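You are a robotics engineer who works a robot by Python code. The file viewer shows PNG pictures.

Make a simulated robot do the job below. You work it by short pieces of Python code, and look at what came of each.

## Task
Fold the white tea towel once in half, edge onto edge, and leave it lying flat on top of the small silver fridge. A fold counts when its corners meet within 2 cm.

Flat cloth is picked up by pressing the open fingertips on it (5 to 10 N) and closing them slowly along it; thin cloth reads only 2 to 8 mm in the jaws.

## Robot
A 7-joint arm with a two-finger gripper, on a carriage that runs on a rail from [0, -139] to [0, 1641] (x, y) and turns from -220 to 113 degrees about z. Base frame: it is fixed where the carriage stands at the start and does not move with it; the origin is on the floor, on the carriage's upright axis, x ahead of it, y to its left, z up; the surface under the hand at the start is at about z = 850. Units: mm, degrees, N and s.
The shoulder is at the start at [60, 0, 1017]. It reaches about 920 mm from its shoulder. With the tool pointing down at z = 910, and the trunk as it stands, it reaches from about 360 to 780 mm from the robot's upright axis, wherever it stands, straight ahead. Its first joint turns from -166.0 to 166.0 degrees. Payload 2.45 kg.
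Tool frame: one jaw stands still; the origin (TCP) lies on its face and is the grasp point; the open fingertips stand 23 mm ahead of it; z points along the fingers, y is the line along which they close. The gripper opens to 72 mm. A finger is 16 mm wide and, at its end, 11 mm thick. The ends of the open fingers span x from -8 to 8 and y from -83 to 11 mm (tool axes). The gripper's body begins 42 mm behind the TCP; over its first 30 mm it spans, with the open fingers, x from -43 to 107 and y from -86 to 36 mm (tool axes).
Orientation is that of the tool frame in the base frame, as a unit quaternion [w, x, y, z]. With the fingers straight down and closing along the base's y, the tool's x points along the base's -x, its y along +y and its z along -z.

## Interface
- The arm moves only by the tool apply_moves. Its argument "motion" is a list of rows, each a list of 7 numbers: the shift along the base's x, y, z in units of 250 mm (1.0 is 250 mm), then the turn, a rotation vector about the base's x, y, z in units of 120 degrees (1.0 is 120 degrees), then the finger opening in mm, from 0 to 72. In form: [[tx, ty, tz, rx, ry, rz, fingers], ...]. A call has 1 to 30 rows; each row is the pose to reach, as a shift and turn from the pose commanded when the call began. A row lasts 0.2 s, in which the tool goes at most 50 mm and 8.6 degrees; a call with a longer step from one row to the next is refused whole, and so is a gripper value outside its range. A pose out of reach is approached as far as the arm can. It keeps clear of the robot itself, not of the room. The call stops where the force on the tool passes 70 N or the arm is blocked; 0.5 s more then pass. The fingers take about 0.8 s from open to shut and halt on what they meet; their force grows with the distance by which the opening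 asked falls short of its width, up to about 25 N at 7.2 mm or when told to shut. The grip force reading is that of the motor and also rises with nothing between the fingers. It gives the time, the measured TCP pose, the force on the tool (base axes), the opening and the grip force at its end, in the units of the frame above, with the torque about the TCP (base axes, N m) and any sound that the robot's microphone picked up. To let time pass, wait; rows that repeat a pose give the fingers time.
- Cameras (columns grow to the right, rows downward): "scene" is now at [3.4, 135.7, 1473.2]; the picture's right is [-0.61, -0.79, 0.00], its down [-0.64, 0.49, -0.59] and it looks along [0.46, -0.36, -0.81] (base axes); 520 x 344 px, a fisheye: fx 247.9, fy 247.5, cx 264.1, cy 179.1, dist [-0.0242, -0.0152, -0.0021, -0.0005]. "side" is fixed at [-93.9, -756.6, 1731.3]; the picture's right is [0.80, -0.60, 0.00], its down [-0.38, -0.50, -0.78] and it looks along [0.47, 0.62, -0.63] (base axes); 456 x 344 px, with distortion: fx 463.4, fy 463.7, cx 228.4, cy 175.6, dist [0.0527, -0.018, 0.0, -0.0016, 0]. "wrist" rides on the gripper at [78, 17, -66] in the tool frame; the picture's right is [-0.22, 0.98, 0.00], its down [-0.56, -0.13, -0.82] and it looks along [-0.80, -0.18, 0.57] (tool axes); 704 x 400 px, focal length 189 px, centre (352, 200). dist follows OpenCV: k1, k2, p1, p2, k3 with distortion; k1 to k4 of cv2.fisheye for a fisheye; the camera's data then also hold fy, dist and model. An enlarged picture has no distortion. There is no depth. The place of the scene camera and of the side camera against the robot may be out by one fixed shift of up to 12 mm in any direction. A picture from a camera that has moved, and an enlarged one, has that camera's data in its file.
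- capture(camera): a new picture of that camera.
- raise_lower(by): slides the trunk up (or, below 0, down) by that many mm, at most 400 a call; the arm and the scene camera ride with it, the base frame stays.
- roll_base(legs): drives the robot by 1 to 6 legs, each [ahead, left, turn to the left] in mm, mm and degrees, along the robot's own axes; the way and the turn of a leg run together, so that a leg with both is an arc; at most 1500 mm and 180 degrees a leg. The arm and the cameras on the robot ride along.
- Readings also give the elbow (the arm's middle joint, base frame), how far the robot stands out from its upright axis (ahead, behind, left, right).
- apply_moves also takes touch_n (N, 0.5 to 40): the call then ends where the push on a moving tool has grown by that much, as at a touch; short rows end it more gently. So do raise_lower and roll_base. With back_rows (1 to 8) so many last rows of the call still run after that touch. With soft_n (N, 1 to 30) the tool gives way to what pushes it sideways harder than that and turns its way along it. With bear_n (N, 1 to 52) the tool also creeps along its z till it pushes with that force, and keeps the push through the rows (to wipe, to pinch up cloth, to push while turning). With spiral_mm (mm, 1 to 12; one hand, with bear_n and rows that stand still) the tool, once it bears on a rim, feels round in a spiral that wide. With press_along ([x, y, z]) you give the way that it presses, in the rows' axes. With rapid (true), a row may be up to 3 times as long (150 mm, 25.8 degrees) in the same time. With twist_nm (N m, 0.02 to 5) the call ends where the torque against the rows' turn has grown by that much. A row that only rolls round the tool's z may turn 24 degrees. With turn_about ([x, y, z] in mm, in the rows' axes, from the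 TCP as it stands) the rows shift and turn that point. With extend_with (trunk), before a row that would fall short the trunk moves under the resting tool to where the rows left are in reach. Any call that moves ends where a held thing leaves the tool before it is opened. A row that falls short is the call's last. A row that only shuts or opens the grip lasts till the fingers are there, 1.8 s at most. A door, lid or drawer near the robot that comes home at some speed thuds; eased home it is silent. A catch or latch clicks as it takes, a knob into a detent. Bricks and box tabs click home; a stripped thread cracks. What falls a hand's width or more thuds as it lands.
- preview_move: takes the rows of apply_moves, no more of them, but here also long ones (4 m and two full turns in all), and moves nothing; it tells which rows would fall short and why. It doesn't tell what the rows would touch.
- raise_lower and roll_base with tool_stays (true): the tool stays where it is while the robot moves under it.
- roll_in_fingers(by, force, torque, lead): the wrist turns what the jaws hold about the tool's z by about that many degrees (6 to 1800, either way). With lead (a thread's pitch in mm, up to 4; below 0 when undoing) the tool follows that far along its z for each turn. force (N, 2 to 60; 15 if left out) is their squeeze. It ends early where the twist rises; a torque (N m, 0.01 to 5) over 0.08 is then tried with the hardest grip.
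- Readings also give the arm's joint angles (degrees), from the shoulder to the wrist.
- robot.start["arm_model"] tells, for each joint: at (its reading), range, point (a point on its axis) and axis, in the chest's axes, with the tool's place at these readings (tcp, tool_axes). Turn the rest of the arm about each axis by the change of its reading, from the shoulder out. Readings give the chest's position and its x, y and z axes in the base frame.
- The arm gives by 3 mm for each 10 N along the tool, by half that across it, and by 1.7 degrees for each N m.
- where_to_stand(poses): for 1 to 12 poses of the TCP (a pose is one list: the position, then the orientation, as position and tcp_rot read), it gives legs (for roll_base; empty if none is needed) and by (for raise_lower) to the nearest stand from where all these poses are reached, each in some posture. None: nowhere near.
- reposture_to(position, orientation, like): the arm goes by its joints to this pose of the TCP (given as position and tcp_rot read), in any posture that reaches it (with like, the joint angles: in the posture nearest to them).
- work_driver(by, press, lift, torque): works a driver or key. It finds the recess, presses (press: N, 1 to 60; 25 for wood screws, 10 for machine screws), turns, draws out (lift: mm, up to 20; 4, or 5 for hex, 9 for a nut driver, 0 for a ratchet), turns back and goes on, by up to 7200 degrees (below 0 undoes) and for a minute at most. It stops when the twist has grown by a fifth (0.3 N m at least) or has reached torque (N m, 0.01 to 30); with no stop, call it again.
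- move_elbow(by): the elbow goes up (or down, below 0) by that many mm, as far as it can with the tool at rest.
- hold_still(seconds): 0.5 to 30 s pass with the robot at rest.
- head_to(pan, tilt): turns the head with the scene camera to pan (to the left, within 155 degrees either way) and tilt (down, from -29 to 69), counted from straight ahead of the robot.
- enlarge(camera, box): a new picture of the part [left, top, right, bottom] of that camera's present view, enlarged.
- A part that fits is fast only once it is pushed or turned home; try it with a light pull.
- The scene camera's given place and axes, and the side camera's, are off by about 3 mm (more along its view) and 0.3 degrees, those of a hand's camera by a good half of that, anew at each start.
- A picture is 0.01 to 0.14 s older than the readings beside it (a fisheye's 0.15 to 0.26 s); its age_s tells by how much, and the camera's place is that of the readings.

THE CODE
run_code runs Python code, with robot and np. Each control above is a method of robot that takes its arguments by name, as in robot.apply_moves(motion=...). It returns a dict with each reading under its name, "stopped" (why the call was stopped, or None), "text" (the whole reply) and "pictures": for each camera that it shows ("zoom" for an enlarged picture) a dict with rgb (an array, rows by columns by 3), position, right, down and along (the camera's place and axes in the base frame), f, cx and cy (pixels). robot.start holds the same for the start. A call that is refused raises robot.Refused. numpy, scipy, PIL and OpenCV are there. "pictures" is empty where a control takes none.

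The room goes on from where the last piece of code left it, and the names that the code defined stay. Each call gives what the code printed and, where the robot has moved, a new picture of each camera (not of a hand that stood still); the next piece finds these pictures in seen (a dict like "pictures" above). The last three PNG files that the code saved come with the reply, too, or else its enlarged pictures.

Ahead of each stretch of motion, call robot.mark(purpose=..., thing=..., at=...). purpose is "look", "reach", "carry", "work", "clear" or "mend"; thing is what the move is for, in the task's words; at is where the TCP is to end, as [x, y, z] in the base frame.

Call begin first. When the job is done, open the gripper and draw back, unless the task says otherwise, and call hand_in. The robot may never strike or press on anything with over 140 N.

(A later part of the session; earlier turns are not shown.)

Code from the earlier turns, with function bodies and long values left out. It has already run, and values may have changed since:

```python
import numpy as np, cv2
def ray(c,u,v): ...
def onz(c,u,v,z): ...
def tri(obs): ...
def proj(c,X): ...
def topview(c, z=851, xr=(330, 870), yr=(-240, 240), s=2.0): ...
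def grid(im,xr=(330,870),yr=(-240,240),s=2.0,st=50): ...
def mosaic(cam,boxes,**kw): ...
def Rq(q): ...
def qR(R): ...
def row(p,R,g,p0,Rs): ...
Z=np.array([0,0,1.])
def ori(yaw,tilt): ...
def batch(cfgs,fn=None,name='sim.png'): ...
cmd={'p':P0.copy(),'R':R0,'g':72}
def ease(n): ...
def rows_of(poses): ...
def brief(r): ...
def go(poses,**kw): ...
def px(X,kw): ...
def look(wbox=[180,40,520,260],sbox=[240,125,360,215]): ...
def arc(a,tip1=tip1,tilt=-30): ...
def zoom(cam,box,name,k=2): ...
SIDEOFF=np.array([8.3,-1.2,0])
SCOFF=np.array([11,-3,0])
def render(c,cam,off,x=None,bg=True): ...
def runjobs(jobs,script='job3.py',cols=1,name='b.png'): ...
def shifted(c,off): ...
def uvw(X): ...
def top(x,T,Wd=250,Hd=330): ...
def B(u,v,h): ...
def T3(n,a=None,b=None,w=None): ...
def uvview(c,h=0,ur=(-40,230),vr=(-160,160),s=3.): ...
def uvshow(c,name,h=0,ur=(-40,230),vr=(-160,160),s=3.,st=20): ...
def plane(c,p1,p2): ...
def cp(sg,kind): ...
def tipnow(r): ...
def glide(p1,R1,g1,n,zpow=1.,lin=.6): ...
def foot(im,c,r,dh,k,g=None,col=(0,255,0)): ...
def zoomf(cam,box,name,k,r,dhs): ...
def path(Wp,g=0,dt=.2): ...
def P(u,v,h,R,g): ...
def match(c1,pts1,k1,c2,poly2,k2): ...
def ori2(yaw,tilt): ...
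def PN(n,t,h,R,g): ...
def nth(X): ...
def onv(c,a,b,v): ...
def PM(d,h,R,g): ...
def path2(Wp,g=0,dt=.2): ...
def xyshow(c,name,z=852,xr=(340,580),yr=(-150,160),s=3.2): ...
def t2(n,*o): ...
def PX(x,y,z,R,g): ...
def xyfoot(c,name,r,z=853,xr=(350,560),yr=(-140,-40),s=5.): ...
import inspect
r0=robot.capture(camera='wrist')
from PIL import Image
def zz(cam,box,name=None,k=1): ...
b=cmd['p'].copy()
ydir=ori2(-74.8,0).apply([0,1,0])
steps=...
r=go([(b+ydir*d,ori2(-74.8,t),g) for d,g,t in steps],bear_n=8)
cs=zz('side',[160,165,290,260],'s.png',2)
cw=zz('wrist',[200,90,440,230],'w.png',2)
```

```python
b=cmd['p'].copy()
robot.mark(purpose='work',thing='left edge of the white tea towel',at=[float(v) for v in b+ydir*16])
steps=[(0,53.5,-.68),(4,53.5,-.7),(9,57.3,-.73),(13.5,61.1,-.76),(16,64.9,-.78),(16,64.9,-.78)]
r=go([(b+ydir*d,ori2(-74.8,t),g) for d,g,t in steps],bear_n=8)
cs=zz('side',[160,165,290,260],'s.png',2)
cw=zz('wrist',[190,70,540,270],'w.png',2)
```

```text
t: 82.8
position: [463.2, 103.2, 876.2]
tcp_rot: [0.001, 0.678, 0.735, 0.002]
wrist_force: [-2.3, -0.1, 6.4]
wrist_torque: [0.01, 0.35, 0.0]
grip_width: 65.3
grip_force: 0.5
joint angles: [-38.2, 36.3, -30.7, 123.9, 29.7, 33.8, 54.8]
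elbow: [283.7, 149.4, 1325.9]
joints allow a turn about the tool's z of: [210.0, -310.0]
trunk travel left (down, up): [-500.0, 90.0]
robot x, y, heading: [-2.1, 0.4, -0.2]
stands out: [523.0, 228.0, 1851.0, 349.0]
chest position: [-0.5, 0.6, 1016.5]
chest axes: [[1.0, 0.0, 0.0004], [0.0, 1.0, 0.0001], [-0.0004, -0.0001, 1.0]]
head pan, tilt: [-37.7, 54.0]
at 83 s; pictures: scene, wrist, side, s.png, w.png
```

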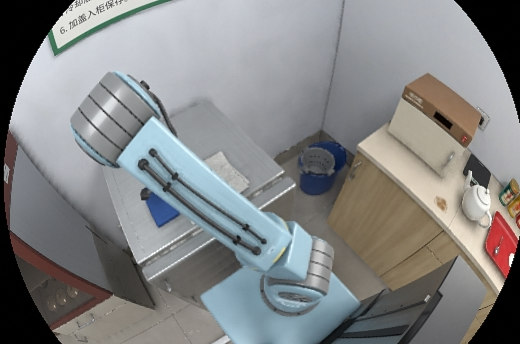

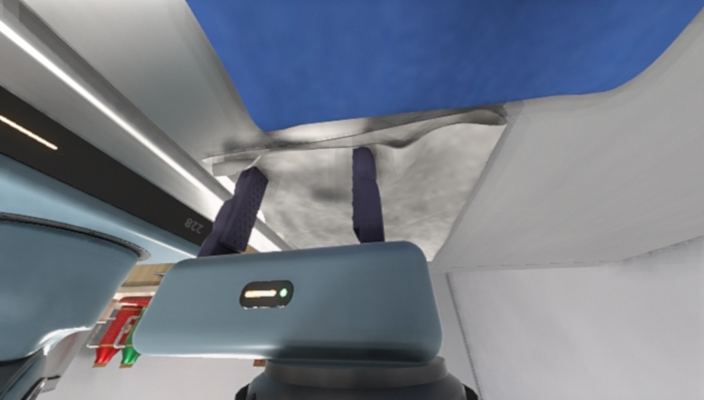

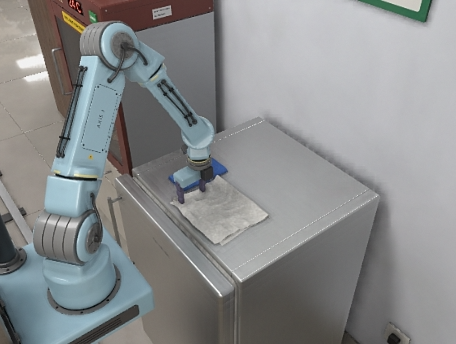

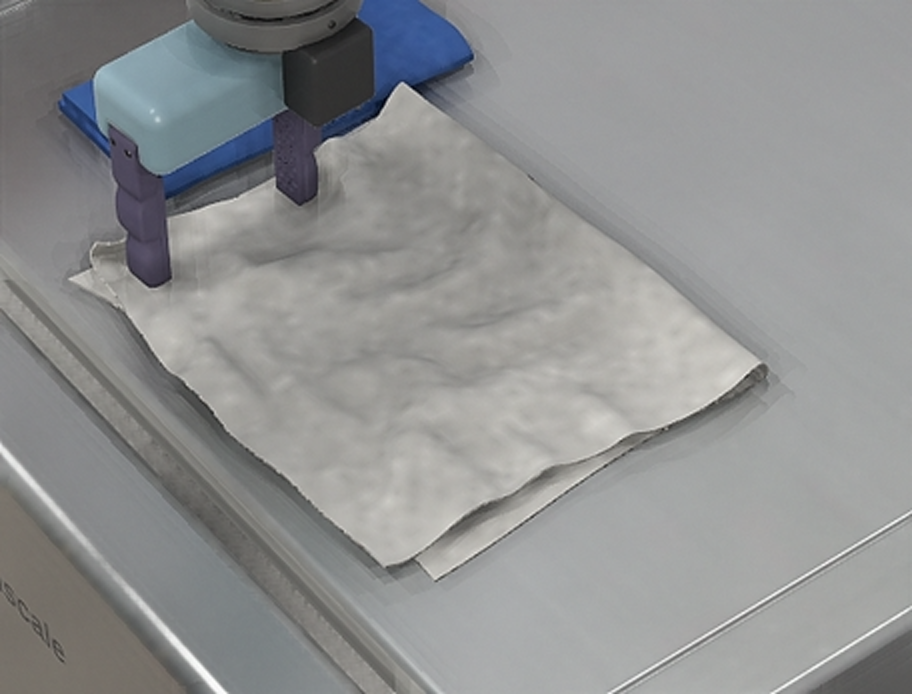

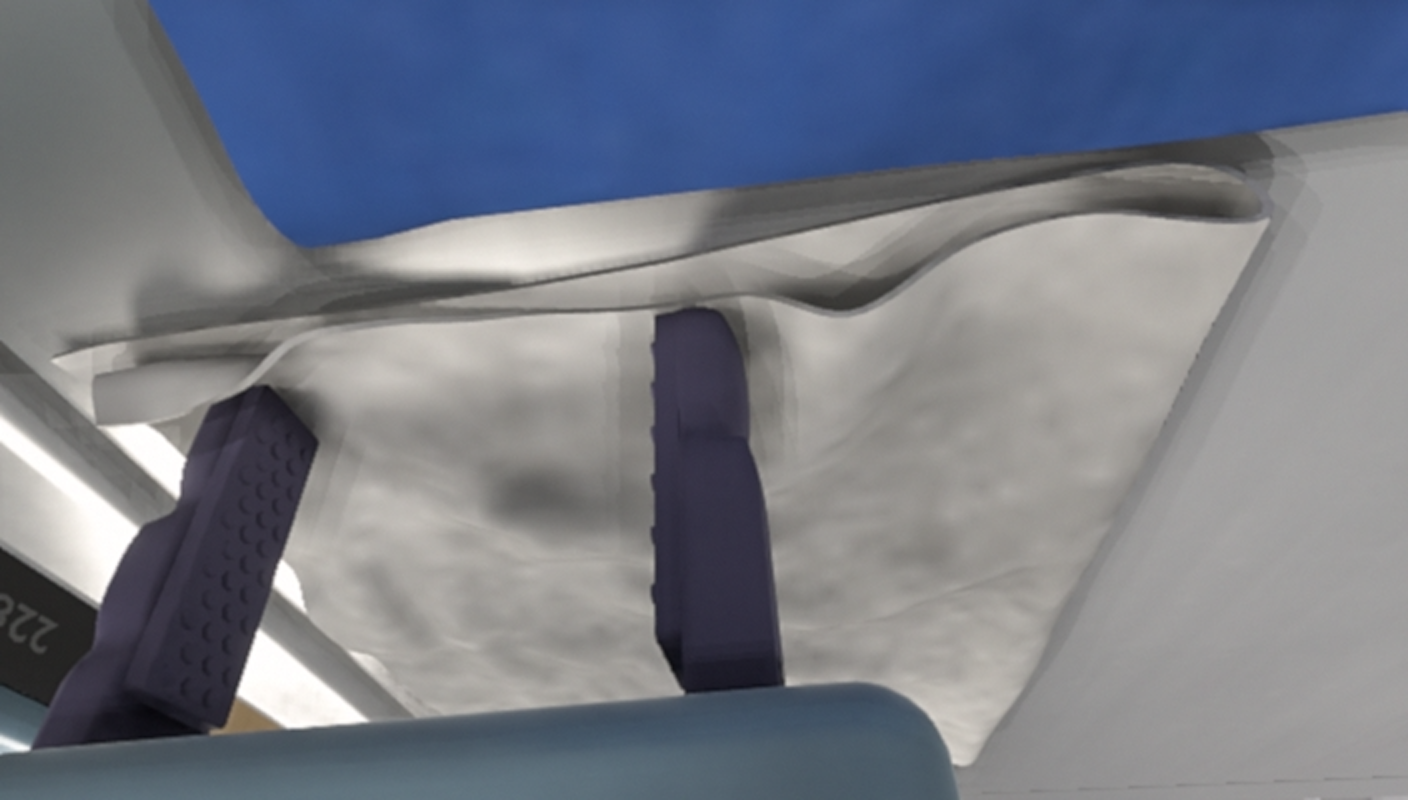

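```python
s3=zz('side',[198,218,243,252],'a.png',2)
sc=zz('scene',[220,165,265,205],'b.png',2)
s1=zz('side',[200,200,280,255])
sc1=zz('scene',[195,140,265,205])
Image.fromarray(np.hstack([xyfoot(s1,'',r,xr=(350,580),yr=(-140,-40),s=4.5),xyfoot(sc1,'',r,xr=(350,580),yr=(-140,-40),s=4.5)])).save('v1.png')
print(s3['rgb'].shape,sc['rgb'].shape)
```

```text
(347, 456, 3) (520, 520, 3)
at 83 s; pictures: a.png, b.png, v1.png
```

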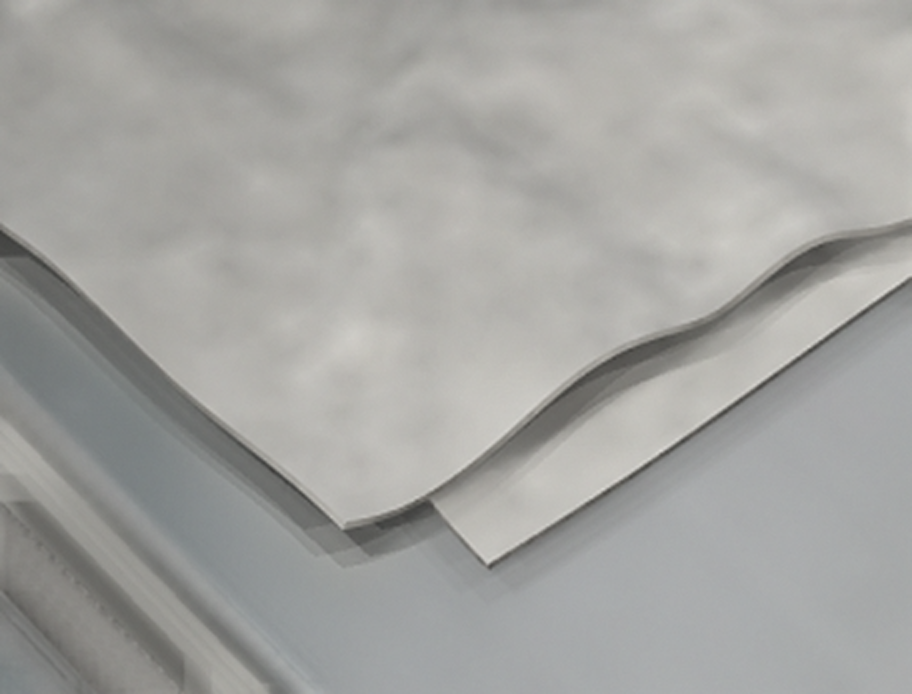

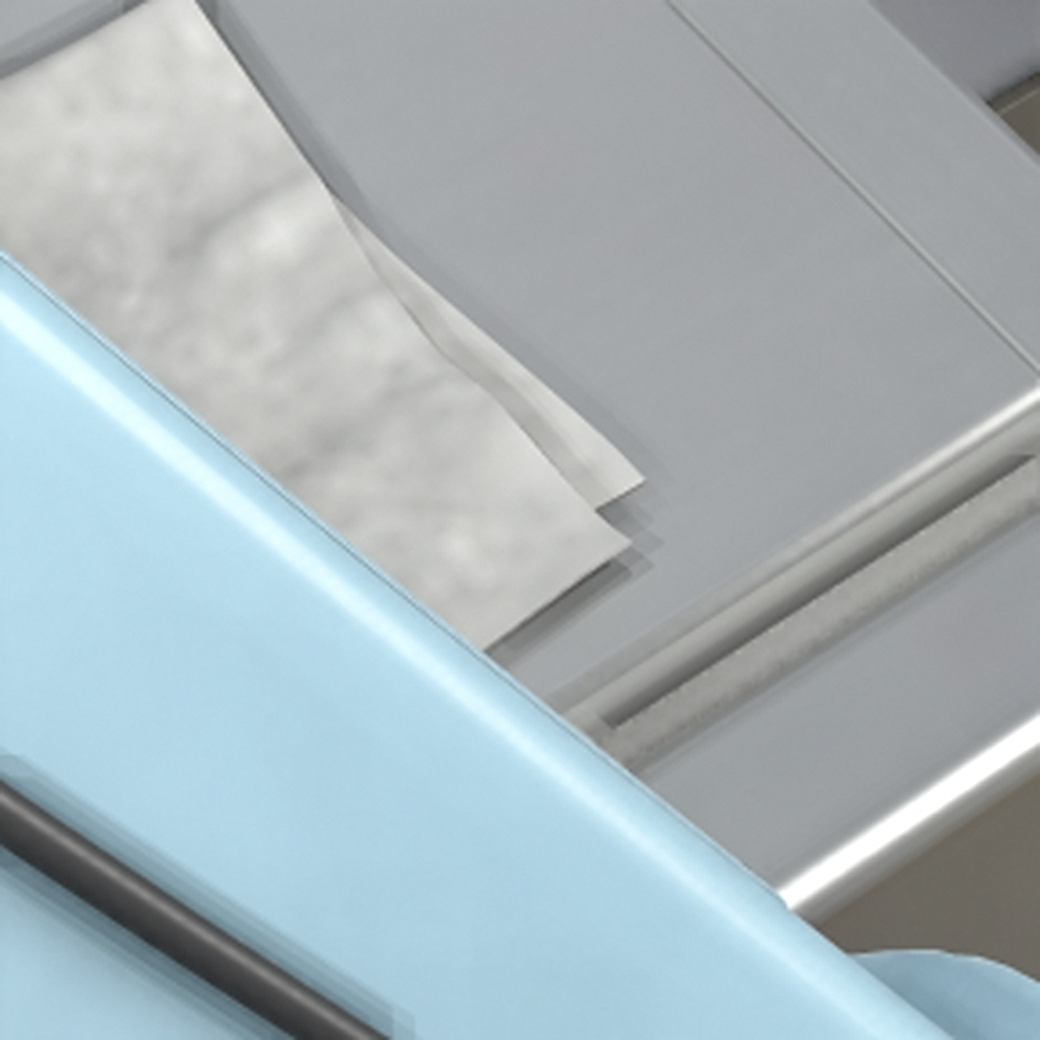

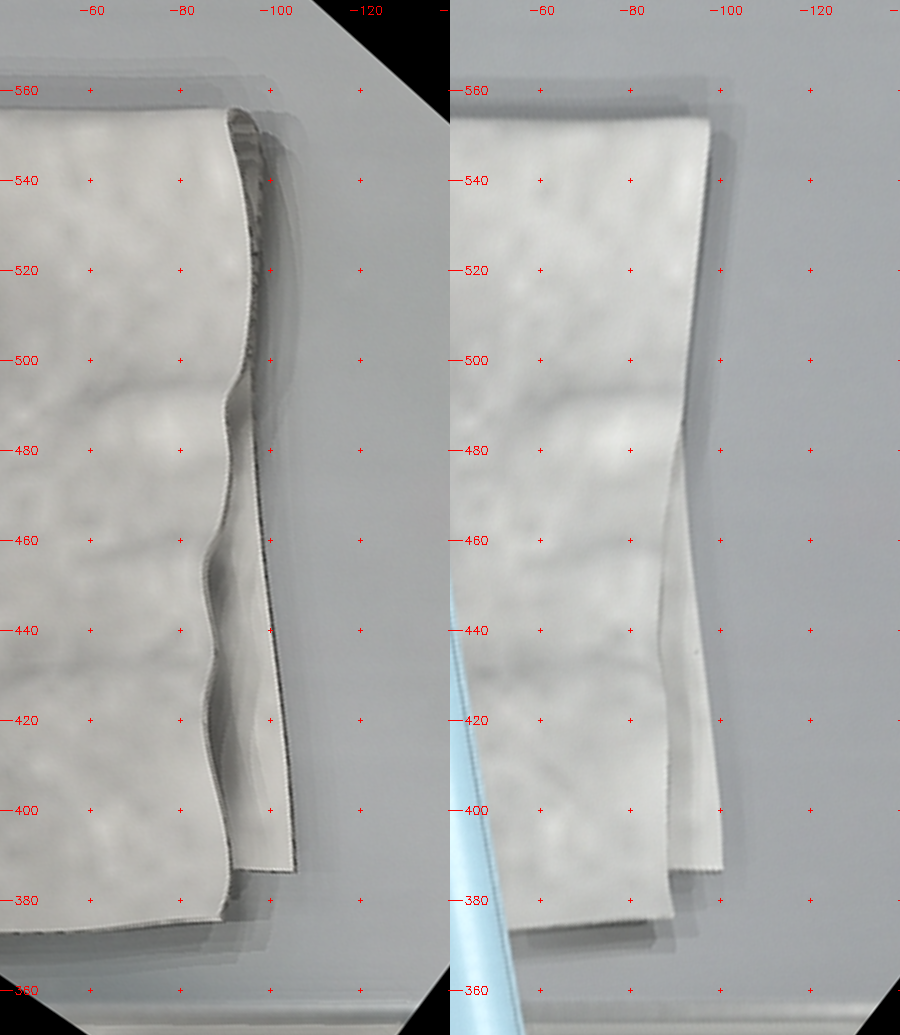

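```python
T=t2('top',(s3,345,524,2),(sc,632,541,2));B=t2('bot',(s3,490,564,2),(sc,645,481,2))
print(T-B,np.linalg.norm(T-B))
for z in (850,851,852): print(z,onz(s3,245,282,z),onz(sc,322.5,240.5,z))
print(SIDEOFF,SCOFF)
```

```text
top [375.6 -89.9 853.8] [0.2, 0.2]
bot [ 389.  -102.3  848.3] [0.3, 0.3]
[-13.4  12.4   5.5] 19.058437129652795
850 [ 388.4 -103.4  850. ] [ 387.6 -101.6  850. ]
851 [ 387.9 -104.1  851. ] [ 387.  -101.2  851. ]
852 [ 387.4 -104.9  852. ] [ 386.4 -100.8  852. ]
[ 8.3 -1.2  0. ] [11 -3  0]
at 83 s; pictures: none, as the robot has not moved
```

```python
sa=zz('side',[162,185,192,210],'a.png',2)
cw=zz('wrist',[190,135,280,195],'b.png',2)
```

```text
at 83 s; pictures: a.png, b.png
```

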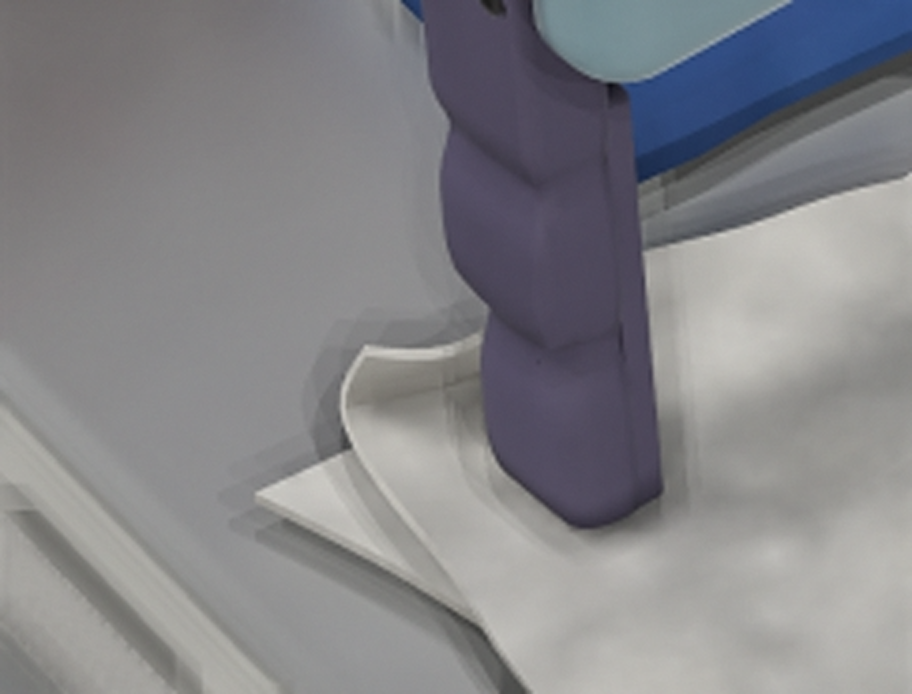

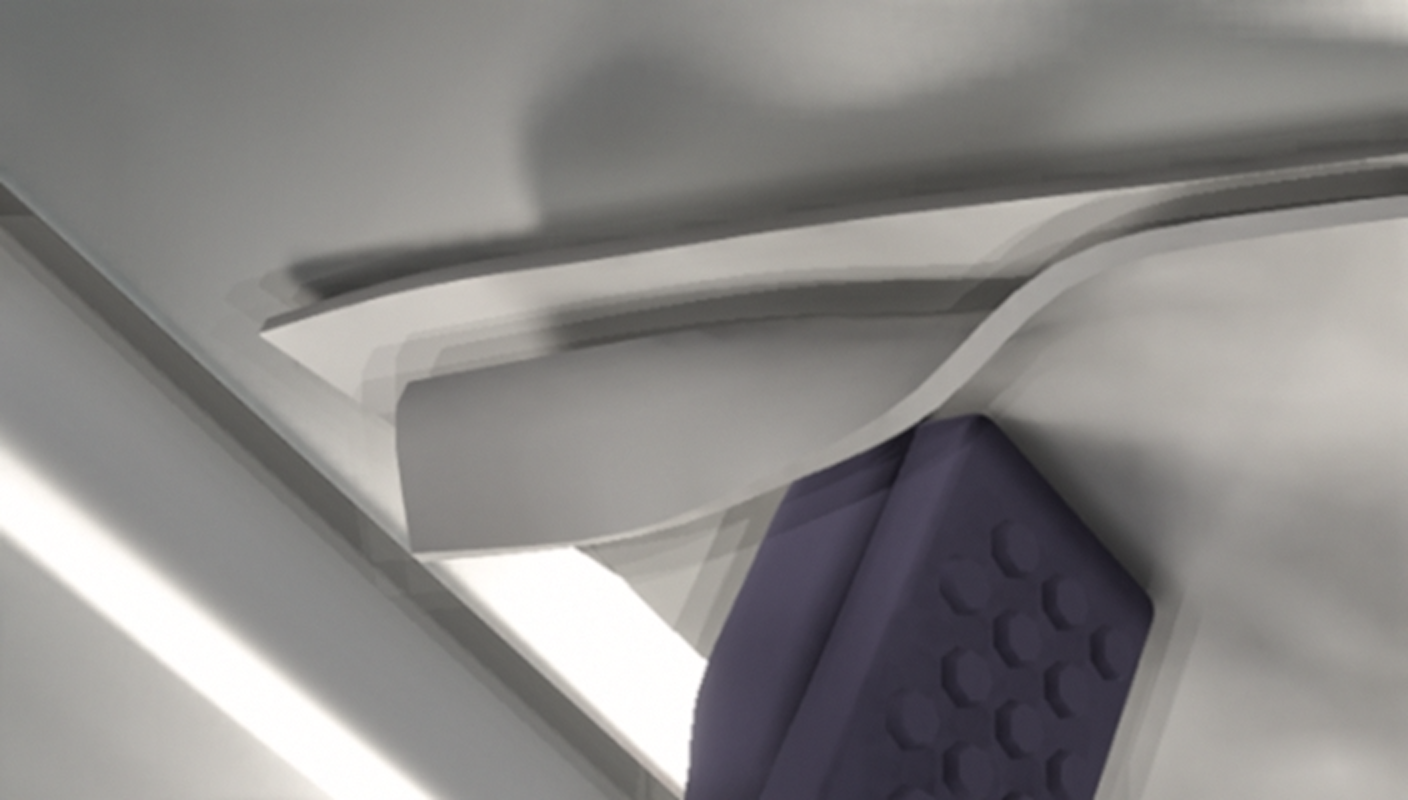

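```python
T=t2('top',(sa,365,351,2),(cw,413,554,2));B=t2('bot',(sa,256,497,2),(cw,262,331,2))
print(T-B,np.linalg.norm(T-B))
K=t2('bend',(sa,343,405,2),(cw,402,392,2))
```

```text
top [380.3 111.6 865. ] [1.6, 1.6]
bot [367.2 113.4 850.8] [1.7, 1.7]
[13.1 -1.8 14.2] 19.397742374913992
bend [378.2 114.  857.1] [1.5, 1.5]
at 83 s; pictures: none, as the robot has not moved
```

```python
w1=robot.capture(camera='wrist')['pictures']['wrist']
cw2=zz('wrist',[190,70,540,270])
s2=zz('side',[162,168,232,215])
Image.fromarray(np.hstack([xyfoot(cw2,'',r,z=851,xr=(350,560),yr=(70,150),s=5.),xyfoot(cw2,'',r,z=854,xr=(350,560),yr=(70,150),s=5.),xyfoot(s2,'',r,z=854,xr=(350,560),yr=(70,150),s=5.)])).save('v1.png')
print(w1['position'])
```

```text
[473.6 181.8 940.2]
at 83 s; pictures: v1.png
```

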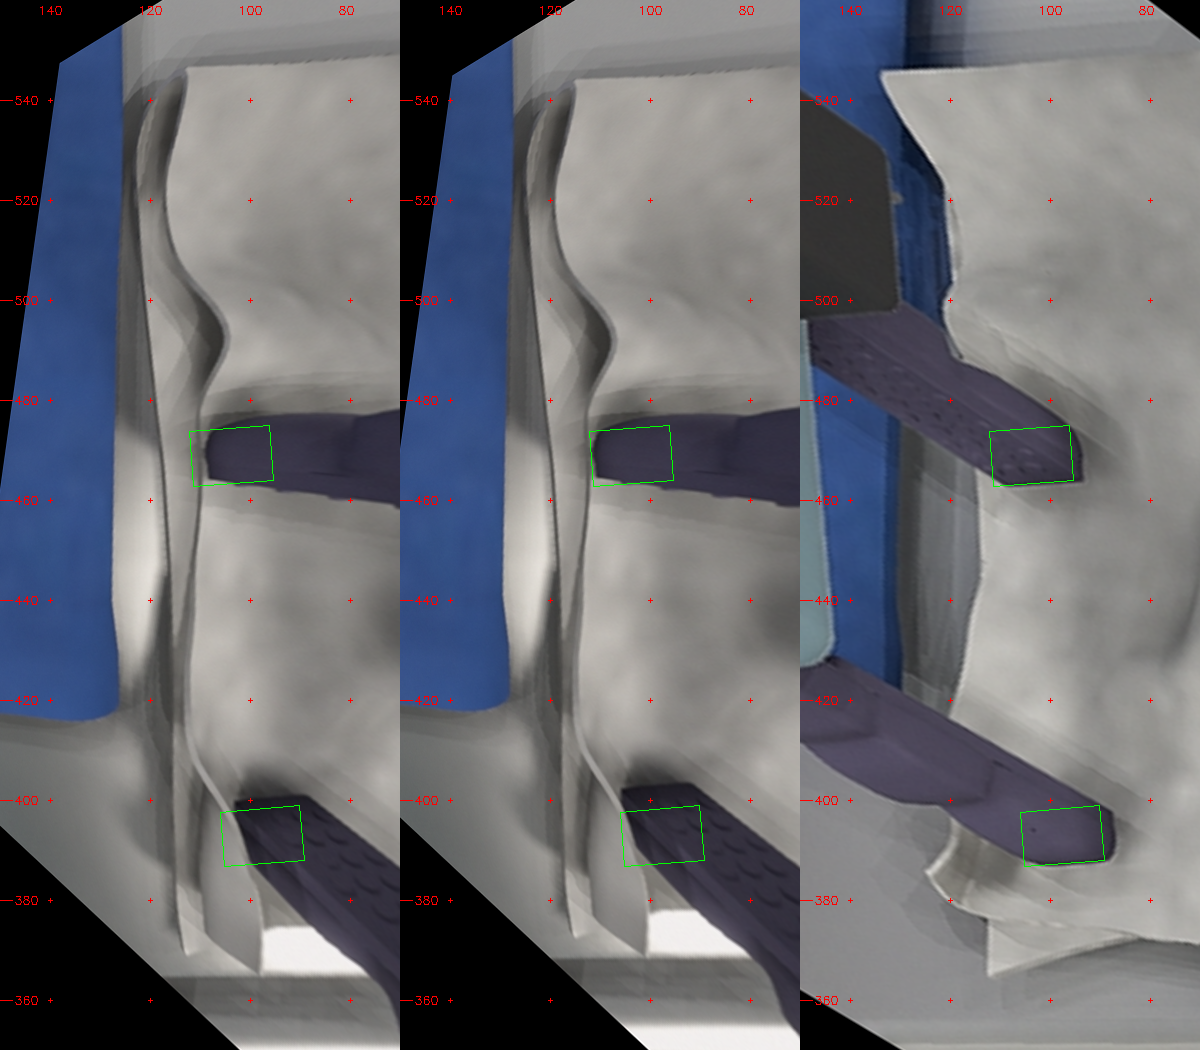

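```python
b=cmd['p'].copy();Rl=cmd['R']
robot.mark(purpose='clear',thing='left edge of the white tea towel',at=[float(b[0]),float(b[1]),float(b[2]+17)])
r=go([(b+Z*d,Rl,64.9) for d in [3,9,17]])
sa=zz('side',[162,185,192,210],'a.png',2)
cw=zz('wrist',[200,120,300,190],'b.png',2)
cs=zz('side',[160,165,290,260],'s.png',2)
```

```text
t: 84.0
position: [463.7, 103.3, 891.0]
tcp_rot: [0.005, 0.678, 0.735, 0.006]
wrist_force: [0.3, 0.1, 0.2]
wrist_torque: [-0.01, -0.02, -0.01]
grip_width: 64.9
grip_force: 0.0
joint angles: [-39.8, 34.5, -32.5, 123.8, 27.6, 35.3, 56.0]
elbow: [272.0, 147.5, 1330.8]
joints allow a turn about the tool's z of: [220.0, -310.0]
trunk travel left (down, up): [-500.0, 90.0]
robot x, y, heading: [-2.1, 0.4, -0.2]
stands out: [521.0, 228.0, 1851.0, 349.0]
chest position: [-0.2, 0.7, 1016.5]
chest axes: [[1.0, 0.0, 0.0], [0.0, 1.0, 0.0], [0.0, 0.0, 1.0]]
head pan, tilt: [-37.7, 54.0]
at 84 s; pictures: scene, wrist, side, a.png, b.png, s.png
```

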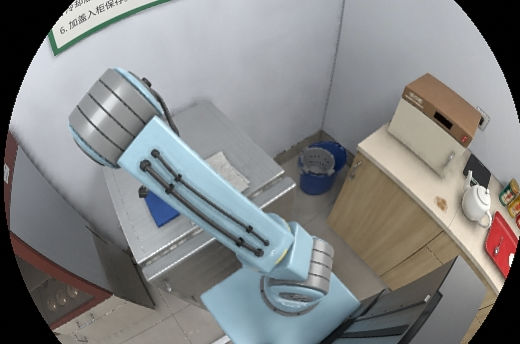

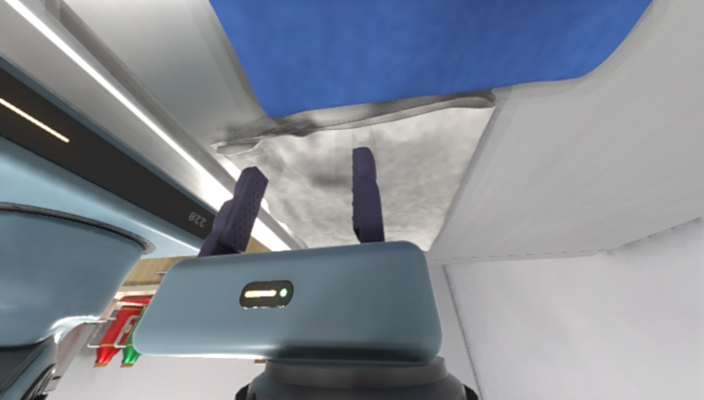

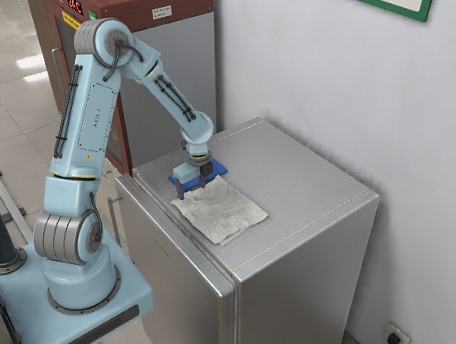

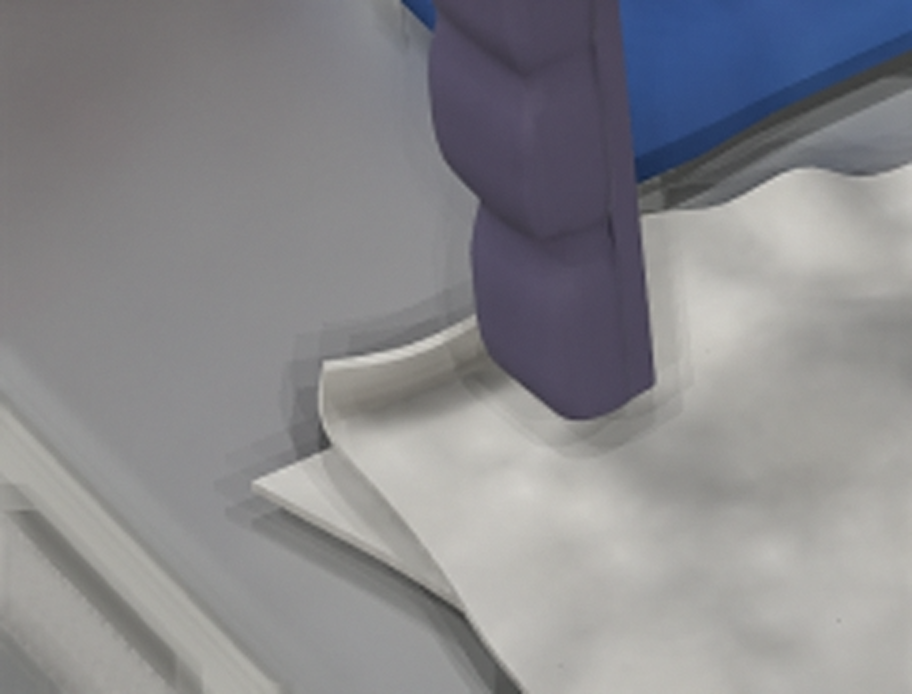

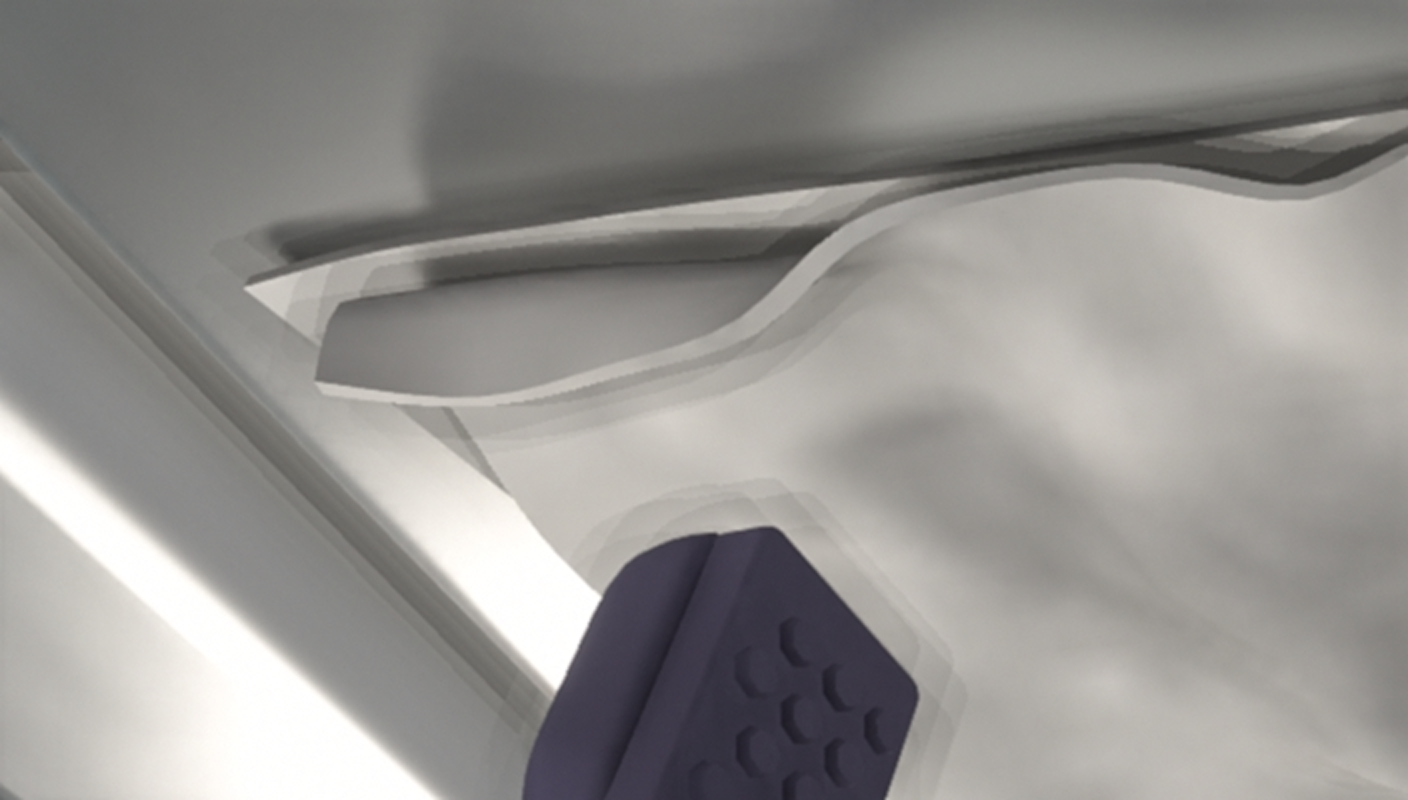

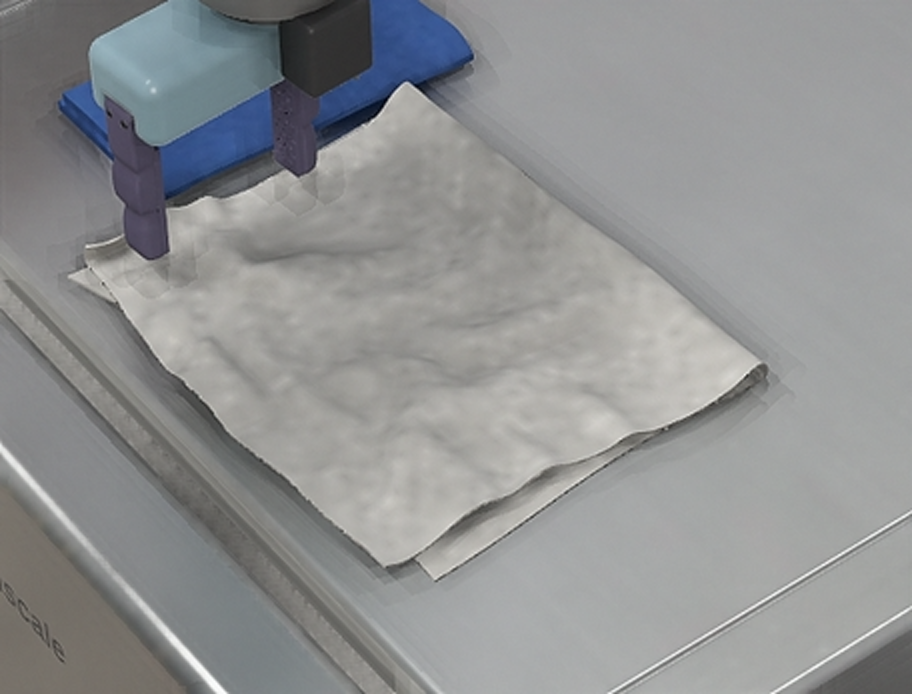

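```python
T=t2('top',(sa,323,364,2),(cw,318,386,2));B=t2('bot',(sa,252,486,2),(cw,246,286,2))
print(T-B,np.linalg.norm(T-B))
```

```text
top [377.4 116.2 861.7] [1.2, 1.2]
bot [367.5 115.6 850.7] [1.2, 1.2]
[ 9.8  0.5 11. ] 14.740365949908256
at 84 s; pictures: none, as the robot has not moved
```

```python
C=np.array([395.5,-100.5])
def pinpose(C,th,g,tilt,z):
    d=np.array([np.cos(np.radians(th)),np.sin(np.radians(th))]);xy=C+(g+5.5)*d
    return (np.array([xy[0],xy[1],z]),ori2(th-79.6,tilt),g)
pe=pinpose(C,13,51.5,-1.1,886.5)
print(pe[0])
poses=[PX(463,92,882,ori2(-74,-.8),63),PX(461,60,894,ori2(-72.6,-.85),60),PX(458,17,899,ori2(-71,-.9),56),PX(455,-27,896,ori2(-69.3,-.95),51.5),PX(452.5,-62,887,ori2(-67.8,-1),51.5),PX(451,-82,874,ori2(-66.9,-1.05),51.5),pe]
print(robot.preview_move(motion=rows_of(poses))['text'])
robot.mark(purpose='reach',thing='right edge of the white tea towel',at=[float(pe[0][0]),float(pe[0][1]),876.])
r=go(poses)
s1=zz('side',[200,200,280,255])
w1=zz('wrist',[190,70,540,270],'w.png',2)
Image.fromarray(np.hstack([xyfoot(s1,'',r,z=852,xr=(360,500),yr=(-125,-55),s=7.),xyfoot(w1,'',r,z=851,xr=(360,500),yr=(-125,-55),s=7.),xyfoot(w1,'',r,z=854,xr=(360,500),yr=(-125,-55),s=7.)])).save('v1.png')
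s3=zoomf('side',[198,208,268,255],'d.png',2,r,[0,tipnow(r)[2]-852])
```

```text
[451.  -87.7 886.5]
every row is in reach
t: 85.7
position: [451.1, -88.5, 884.2]
tcp_rot: [0.007, 0.624, 0.782, 0.009]
wrist_force: [0.6, -0.2, -0.2]
wrist_torque: [-0.01, 0.01, -0.01]
grip_width: 51.1
grip_force: 0.0
joint angles: [-7.8, 32.5, -26.1, 127.3, 26.8, 29.9, 23.6]
elbow: [306.0, 18.6, 1342.5]
joints allow a turn about the tool's z of: [250.0, -280.0]
trunk travel left (down, up): [-500.0, 90.0]
robot x, y, heading: [-2.1, 0.4, -0.2]
stands out: [510.0, 228.0, 1851.0, 349.0]
chest position: [-0.2, 0.7, 1016.5]
chest axes: [[1.0, 0.0, 0.0], [0.0, 1.0, 0.0], [0.0, 0.0, 1.0]]
head pan, tilt: [-37.7, 54.0]
at 86 s; pictures: scene, wrist, side, w.png, v1.png, d.png
```

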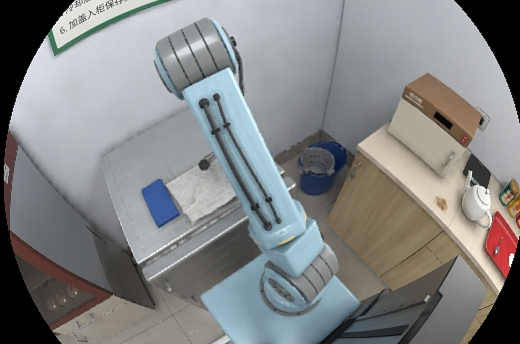

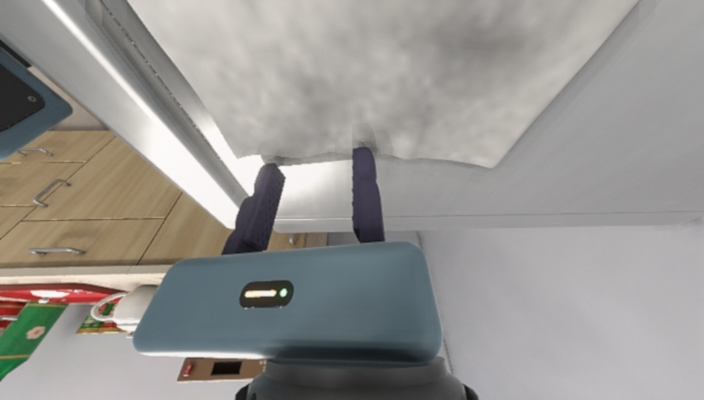

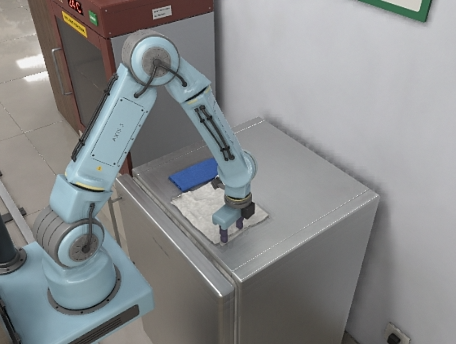

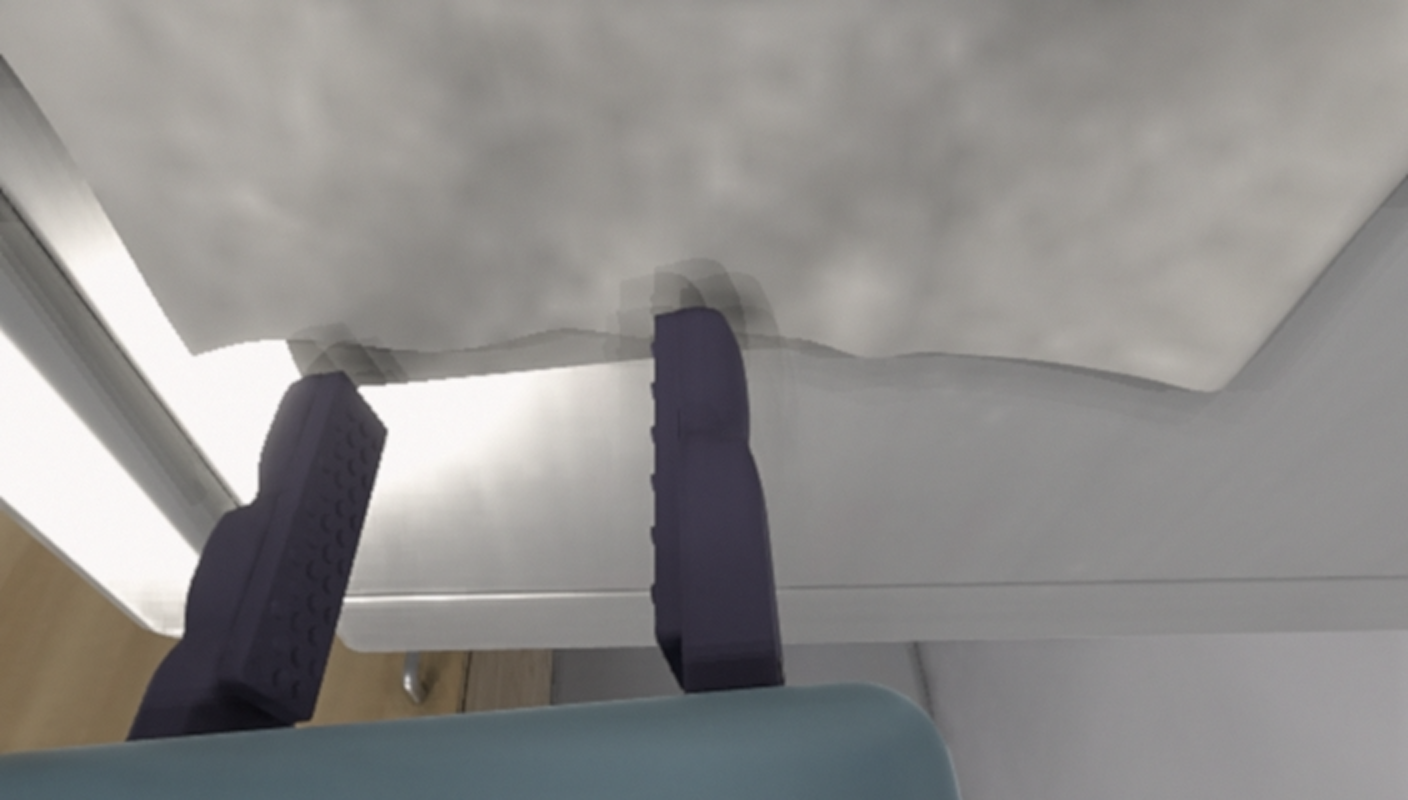

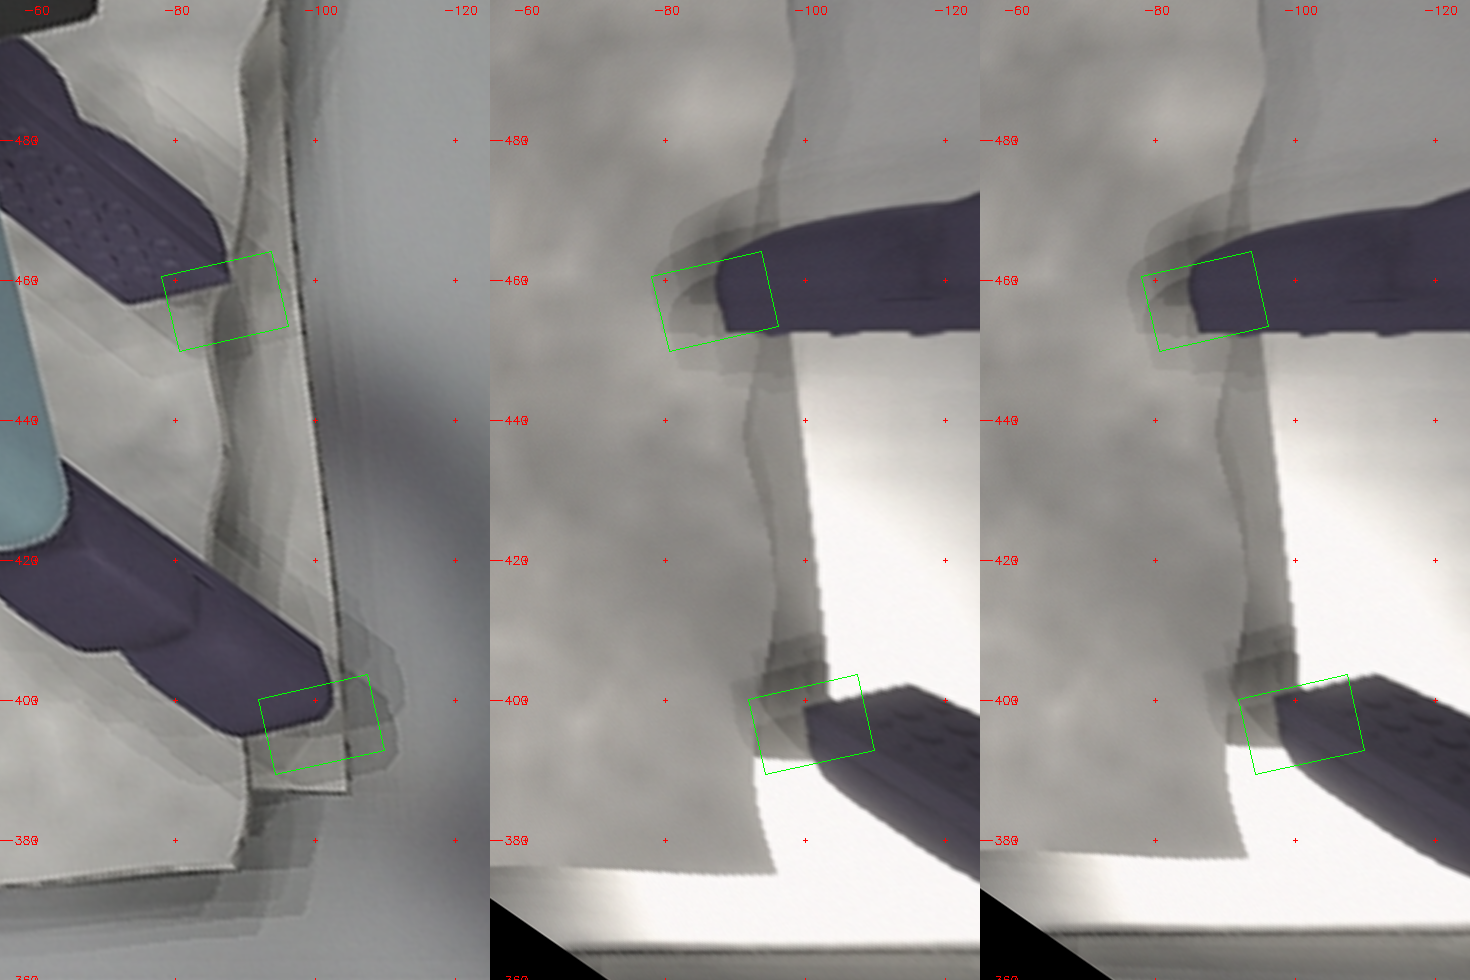

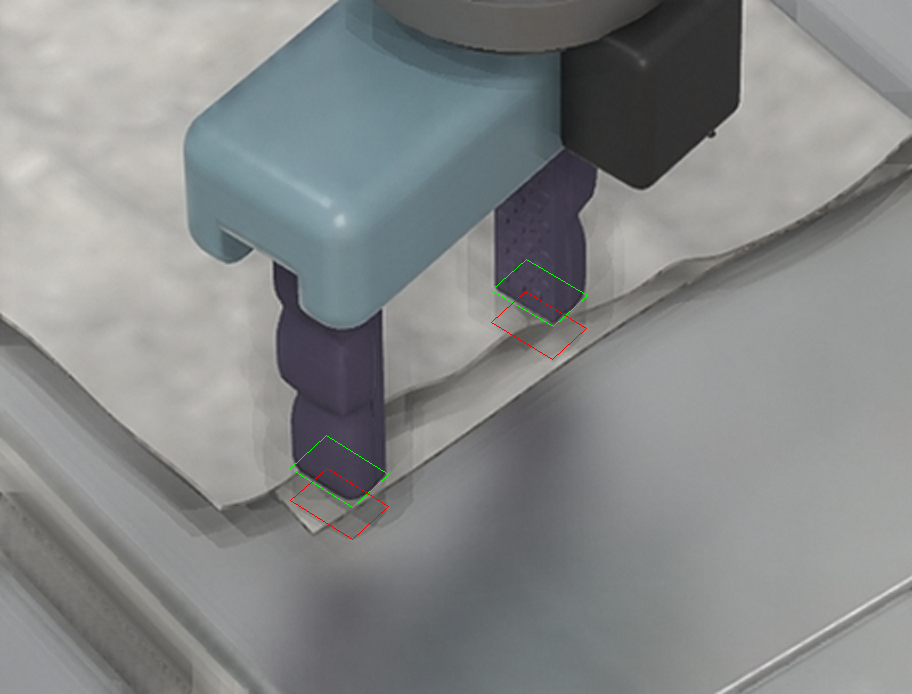

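```python
cmd['p']=np.array(r['position'],float)
Rp=ori2(13-79.6,-1.0)
b=cmd['p']+np.array([1.2,-0.4,0])
r=go([(b-Z*d,Rp,51.5) for d in [3,6,8,10,12]],touch_n=4)
b=cmd['p'].copy()
r=go([(b,Rp,51.5)]*3,bear_n=8)
s3=zoomf('side',[198,208,268,255],'d.png',2,r,[])
w1=zz('wrist',[190,70,540,270],'w.png',2)
```

```text
t: 87.2
position: [452.2, -88.2, 876.8]
tcp_rot: [0.007, 0.625, 0.781, 0.007]
wrist_force: [-0.2, -0.3, 1.6]
wrist_torque: [-0.05, 0.07, 0.0]
grip_width: 50.7
grip_force: 0.0
joint angles: [-7.1, 33.6, -25.2, 127.0, 27.9, 28.9, 23.2]
elbow: [309.2, 16.7, 1335.5]
joints allow a turn about the tool's z of: [250.0, -280.0]
trunk travel left (down, up): [-500.0, 90.0]
robot x, y, heading: [-2.1, 0.4, -0.2]
stands out: [513.0, 228.0, 1851.0, 349.0]
chest position: [-0.2, 0.7, 1016.5]
chest axes: [[1.0, 0.0, 0.0], [0.0, 1.0, 0.0], [0.0, 0.0, 1.0]]
head pan, tilt: [-37.7, 54.0]
stopped in row 5: the force on the tool changed by as much as was asked; the commanded pose now lies on the row's line, as far along as the tool got
t: 88.1
position: [452.2, -87.1, 875.0]
tcp_rot: [0.004, 0.622, 0.783, 0.005]
wrist_force: [-0.3, 1.5, 7.8]
mean force: [-0.32, 0.3, 5.44]
wrist_torque: [0.01, 0.31, -0.06]
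grip_width: 51.2
grip_force: 0.2
joint angles: [-7.3, 33.9, -25.4, 126.6, 27.3, 29.5, 23.3]
elbow: [312.1, 14.7, 1337.1]
joints allow a turn about the tool's z of: [250.0, -280.0]
trunk travel left (down, up): [-500.0, 90.0]
robot x, y, heading: [-2.1, 0.4, -0.2]
stands out: [515.0, 228.0, 1851.0, 349.0]
chest position: [-0.6, 0.9, 1016.7]
chest axes: [[1.0, 0.0001, 0.0004], [-0.0001, 1.0, -0.0002], [-0.0004, 0.0002, 1.0]]
head pan, tilt: [-37.7, 54.0]
at 88 s; pictures: scene, wrist, side, d.png, w.png
```

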